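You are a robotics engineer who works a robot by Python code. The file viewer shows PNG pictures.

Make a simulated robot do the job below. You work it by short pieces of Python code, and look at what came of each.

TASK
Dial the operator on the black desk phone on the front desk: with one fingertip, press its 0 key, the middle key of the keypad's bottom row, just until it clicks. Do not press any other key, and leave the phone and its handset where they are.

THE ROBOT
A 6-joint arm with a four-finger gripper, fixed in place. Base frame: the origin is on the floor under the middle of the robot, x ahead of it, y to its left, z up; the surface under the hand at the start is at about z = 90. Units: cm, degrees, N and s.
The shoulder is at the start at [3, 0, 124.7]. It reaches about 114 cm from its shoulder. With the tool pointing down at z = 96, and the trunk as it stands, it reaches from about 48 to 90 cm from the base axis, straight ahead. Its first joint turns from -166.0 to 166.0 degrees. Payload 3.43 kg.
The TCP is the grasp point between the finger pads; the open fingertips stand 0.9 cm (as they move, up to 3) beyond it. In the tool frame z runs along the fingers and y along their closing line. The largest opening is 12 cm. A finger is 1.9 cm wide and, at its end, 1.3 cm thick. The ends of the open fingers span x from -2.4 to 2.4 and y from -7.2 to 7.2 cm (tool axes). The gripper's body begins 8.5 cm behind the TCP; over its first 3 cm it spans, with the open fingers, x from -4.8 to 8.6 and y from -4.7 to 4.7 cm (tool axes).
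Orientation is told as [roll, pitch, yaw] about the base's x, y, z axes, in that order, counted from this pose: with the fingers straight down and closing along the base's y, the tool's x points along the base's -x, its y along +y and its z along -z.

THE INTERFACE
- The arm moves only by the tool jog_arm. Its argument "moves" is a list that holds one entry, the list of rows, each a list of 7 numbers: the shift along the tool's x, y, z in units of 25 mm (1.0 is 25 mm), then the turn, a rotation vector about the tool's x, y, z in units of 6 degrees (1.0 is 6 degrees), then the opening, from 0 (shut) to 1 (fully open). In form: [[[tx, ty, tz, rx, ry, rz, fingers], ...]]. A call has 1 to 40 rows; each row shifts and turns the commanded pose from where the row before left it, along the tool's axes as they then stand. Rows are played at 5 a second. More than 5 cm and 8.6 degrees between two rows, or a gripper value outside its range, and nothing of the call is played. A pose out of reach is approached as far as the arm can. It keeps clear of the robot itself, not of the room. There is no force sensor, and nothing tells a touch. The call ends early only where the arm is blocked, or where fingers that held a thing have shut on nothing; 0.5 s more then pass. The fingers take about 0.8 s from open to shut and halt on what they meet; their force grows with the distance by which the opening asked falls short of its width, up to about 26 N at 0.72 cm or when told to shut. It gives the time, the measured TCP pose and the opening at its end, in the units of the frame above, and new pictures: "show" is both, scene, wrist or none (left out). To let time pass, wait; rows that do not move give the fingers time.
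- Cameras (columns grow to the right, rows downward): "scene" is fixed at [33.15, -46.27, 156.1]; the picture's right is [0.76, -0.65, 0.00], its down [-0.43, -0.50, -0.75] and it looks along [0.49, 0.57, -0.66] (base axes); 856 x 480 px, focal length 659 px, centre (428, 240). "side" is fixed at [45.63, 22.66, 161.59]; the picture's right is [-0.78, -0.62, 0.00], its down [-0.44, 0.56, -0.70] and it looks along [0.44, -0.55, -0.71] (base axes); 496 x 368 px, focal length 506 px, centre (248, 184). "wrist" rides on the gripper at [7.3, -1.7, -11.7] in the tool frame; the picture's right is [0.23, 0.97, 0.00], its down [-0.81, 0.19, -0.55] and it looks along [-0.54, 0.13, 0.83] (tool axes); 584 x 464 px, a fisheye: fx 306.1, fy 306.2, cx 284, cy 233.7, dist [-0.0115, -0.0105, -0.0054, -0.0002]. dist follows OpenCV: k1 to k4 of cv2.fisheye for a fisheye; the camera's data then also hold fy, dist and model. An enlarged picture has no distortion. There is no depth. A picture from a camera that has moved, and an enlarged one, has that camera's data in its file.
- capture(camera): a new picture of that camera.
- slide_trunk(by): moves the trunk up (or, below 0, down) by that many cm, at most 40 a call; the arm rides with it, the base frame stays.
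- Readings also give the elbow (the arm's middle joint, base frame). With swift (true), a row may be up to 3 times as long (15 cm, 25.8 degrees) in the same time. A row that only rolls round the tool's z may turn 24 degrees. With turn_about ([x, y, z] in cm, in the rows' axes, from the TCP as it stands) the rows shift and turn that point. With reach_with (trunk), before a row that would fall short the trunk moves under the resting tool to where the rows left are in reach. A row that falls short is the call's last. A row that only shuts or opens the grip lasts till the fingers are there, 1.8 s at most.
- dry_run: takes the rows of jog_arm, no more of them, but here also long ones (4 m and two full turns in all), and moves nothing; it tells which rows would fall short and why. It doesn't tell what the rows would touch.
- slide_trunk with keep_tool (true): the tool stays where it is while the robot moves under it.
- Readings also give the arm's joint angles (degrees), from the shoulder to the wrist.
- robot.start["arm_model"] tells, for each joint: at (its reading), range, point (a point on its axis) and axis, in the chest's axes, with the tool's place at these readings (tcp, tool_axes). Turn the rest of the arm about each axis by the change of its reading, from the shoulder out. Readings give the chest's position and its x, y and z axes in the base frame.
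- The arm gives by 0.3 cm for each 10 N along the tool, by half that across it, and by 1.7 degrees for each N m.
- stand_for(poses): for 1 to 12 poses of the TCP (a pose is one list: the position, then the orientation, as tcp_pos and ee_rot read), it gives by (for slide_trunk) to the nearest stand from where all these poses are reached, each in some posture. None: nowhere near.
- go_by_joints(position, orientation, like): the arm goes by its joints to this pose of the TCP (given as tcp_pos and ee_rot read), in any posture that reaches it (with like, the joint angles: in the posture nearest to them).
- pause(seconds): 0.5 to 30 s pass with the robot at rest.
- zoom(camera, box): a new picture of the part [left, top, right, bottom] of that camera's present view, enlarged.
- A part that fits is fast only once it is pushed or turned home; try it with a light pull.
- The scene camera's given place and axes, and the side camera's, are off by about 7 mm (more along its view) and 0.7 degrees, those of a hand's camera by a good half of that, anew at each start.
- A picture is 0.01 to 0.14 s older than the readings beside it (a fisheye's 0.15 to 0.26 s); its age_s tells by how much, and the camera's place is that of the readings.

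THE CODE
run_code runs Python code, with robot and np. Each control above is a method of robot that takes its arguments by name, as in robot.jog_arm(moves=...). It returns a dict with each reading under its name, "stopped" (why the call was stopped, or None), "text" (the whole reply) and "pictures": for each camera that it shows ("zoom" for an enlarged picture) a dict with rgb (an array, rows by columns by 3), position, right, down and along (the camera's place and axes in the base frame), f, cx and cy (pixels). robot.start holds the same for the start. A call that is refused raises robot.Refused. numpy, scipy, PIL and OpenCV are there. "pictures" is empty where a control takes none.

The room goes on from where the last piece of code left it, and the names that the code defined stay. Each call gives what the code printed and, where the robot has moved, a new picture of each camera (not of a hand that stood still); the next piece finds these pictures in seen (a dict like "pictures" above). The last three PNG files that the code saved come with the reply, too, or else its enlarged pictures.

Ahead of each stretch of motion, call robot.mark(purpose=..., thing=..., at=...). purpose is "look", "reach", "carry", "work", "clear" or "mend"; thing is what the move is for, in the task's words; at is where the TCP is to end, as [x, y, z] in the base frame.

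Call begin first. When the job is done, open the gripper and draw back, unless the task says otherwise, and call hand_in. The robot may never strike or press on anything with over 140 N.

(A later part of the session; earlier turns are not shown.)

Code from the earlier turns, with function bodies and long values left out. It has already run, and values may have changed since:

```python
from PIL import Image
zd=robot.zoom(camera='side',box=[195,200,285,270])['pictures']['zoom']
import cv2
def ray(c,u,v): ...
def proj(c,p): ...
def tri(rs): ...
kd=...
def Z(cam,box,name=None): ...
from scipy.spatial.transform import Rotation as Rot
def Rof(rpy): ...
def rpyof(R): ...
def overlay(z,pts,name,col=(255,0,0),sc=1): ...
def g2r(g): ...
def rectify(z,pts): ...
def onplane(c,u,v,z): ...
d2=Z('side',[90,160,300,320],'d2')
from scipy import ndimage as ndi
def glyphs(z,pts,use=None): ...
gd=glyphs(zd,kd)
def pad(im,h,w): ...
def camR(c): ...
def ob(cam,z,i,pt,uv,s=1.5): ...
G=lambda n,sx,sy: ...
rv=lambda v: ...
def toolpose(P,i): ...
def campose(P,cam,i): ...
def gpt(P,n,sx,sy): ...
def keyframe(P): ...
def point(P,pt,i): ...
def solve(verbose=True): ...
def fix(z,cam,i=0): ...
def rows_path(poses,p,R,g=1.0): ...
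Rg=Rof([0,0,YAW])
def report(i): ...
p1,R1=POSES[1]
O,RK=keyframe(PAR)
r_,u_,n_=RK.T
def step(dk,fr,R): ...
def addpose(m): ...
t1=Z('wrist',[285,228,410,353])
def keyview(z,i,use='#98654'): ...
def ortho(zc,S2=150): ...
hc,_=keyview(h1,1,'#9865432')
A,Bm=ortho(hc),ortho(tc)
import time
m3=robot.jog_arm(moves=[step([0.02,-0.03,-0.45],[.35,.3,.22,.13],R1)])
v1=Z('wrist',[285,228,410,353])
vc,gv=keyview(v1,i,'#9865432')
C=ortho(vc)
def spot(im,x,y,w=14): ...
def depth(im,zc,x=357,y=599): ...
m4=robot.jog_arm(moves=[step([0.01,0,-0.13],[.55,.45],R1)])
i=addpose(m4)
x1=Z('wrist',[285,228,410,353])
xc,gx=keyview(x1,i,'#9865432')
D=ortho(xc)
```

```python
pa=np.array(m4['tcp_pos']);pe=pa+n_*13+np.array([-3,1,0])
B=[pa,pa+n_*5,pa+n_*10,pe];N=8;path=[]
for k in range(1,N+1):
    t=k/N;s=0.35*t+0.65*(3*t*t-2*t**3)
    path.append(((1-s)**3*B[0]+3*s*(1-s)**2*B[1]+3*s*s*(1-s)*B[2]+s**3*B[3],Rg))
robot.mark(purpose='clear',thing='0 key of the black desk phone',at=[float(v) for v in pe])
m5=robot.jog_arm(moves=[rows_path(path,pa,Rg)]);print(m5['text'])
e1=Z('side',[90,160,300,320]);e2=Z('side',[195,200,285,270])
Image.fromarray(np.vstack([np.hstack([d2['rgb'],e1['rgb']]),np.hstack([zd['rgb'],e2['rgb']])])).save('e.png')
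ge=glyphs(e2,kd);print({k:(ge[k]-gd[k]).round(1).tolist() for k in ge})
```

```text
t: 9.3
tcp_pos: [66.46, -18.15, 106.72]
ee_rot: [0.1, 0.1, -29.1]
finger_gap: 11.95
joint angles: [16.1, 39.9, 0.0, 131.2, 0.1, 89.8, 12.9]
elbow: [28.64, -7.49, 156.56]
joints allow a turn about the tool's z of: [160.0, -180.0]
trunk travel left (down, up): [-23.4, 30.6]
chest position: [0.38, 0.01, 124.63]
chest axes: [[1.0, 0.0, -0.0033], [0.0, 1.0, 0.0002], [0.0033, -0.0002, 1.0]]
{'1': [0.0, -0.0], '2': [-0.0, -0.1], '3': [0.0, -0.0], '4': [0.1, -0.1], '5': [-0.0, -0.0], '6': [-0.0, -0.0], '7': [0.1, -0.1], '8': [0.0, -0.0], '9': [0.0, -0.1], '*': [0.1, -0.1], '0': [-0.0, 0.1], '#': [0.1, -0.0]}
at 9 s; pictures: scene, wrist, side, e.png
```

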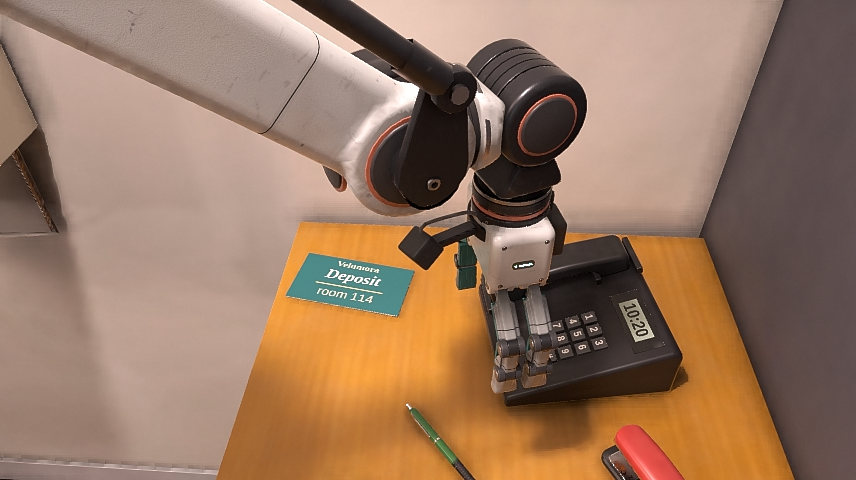

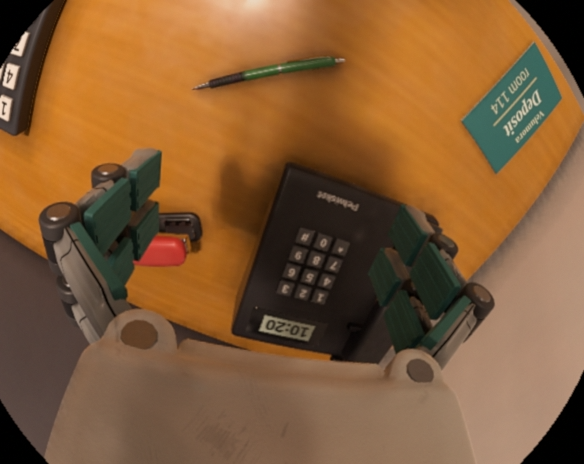

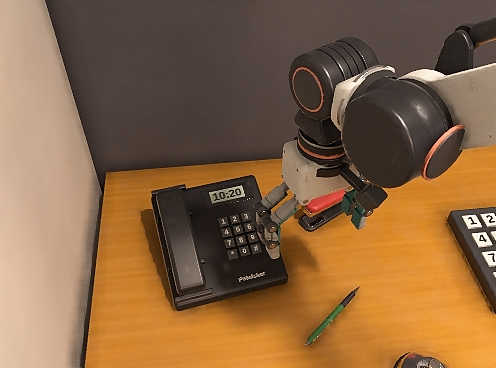

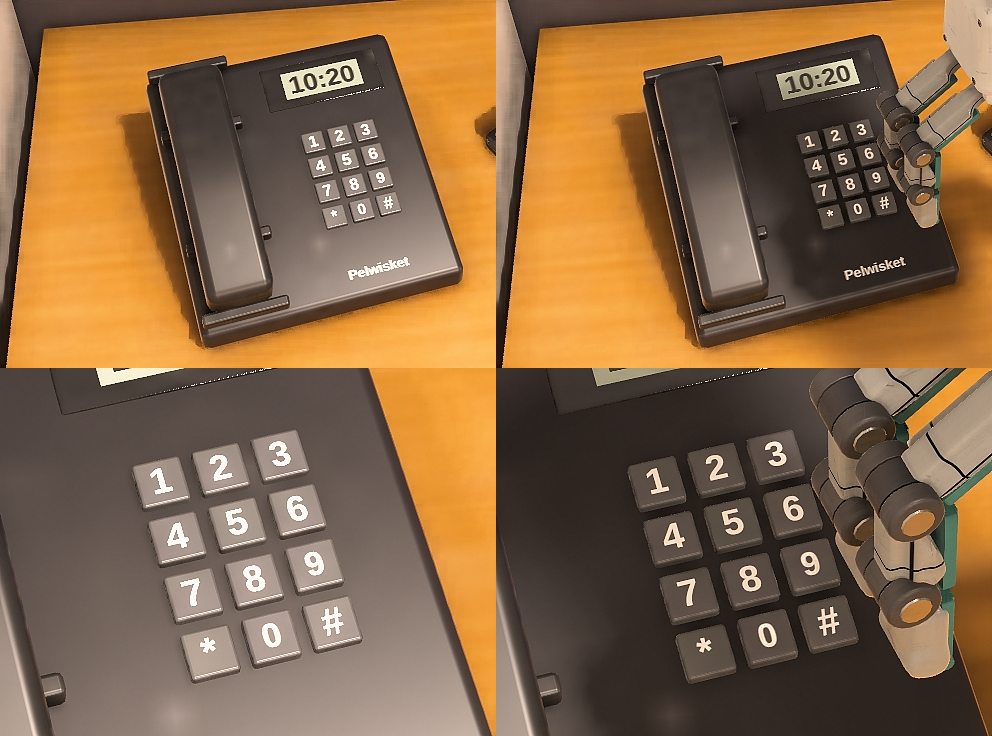

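Request:
hand_in()

```text
Handed in.
```

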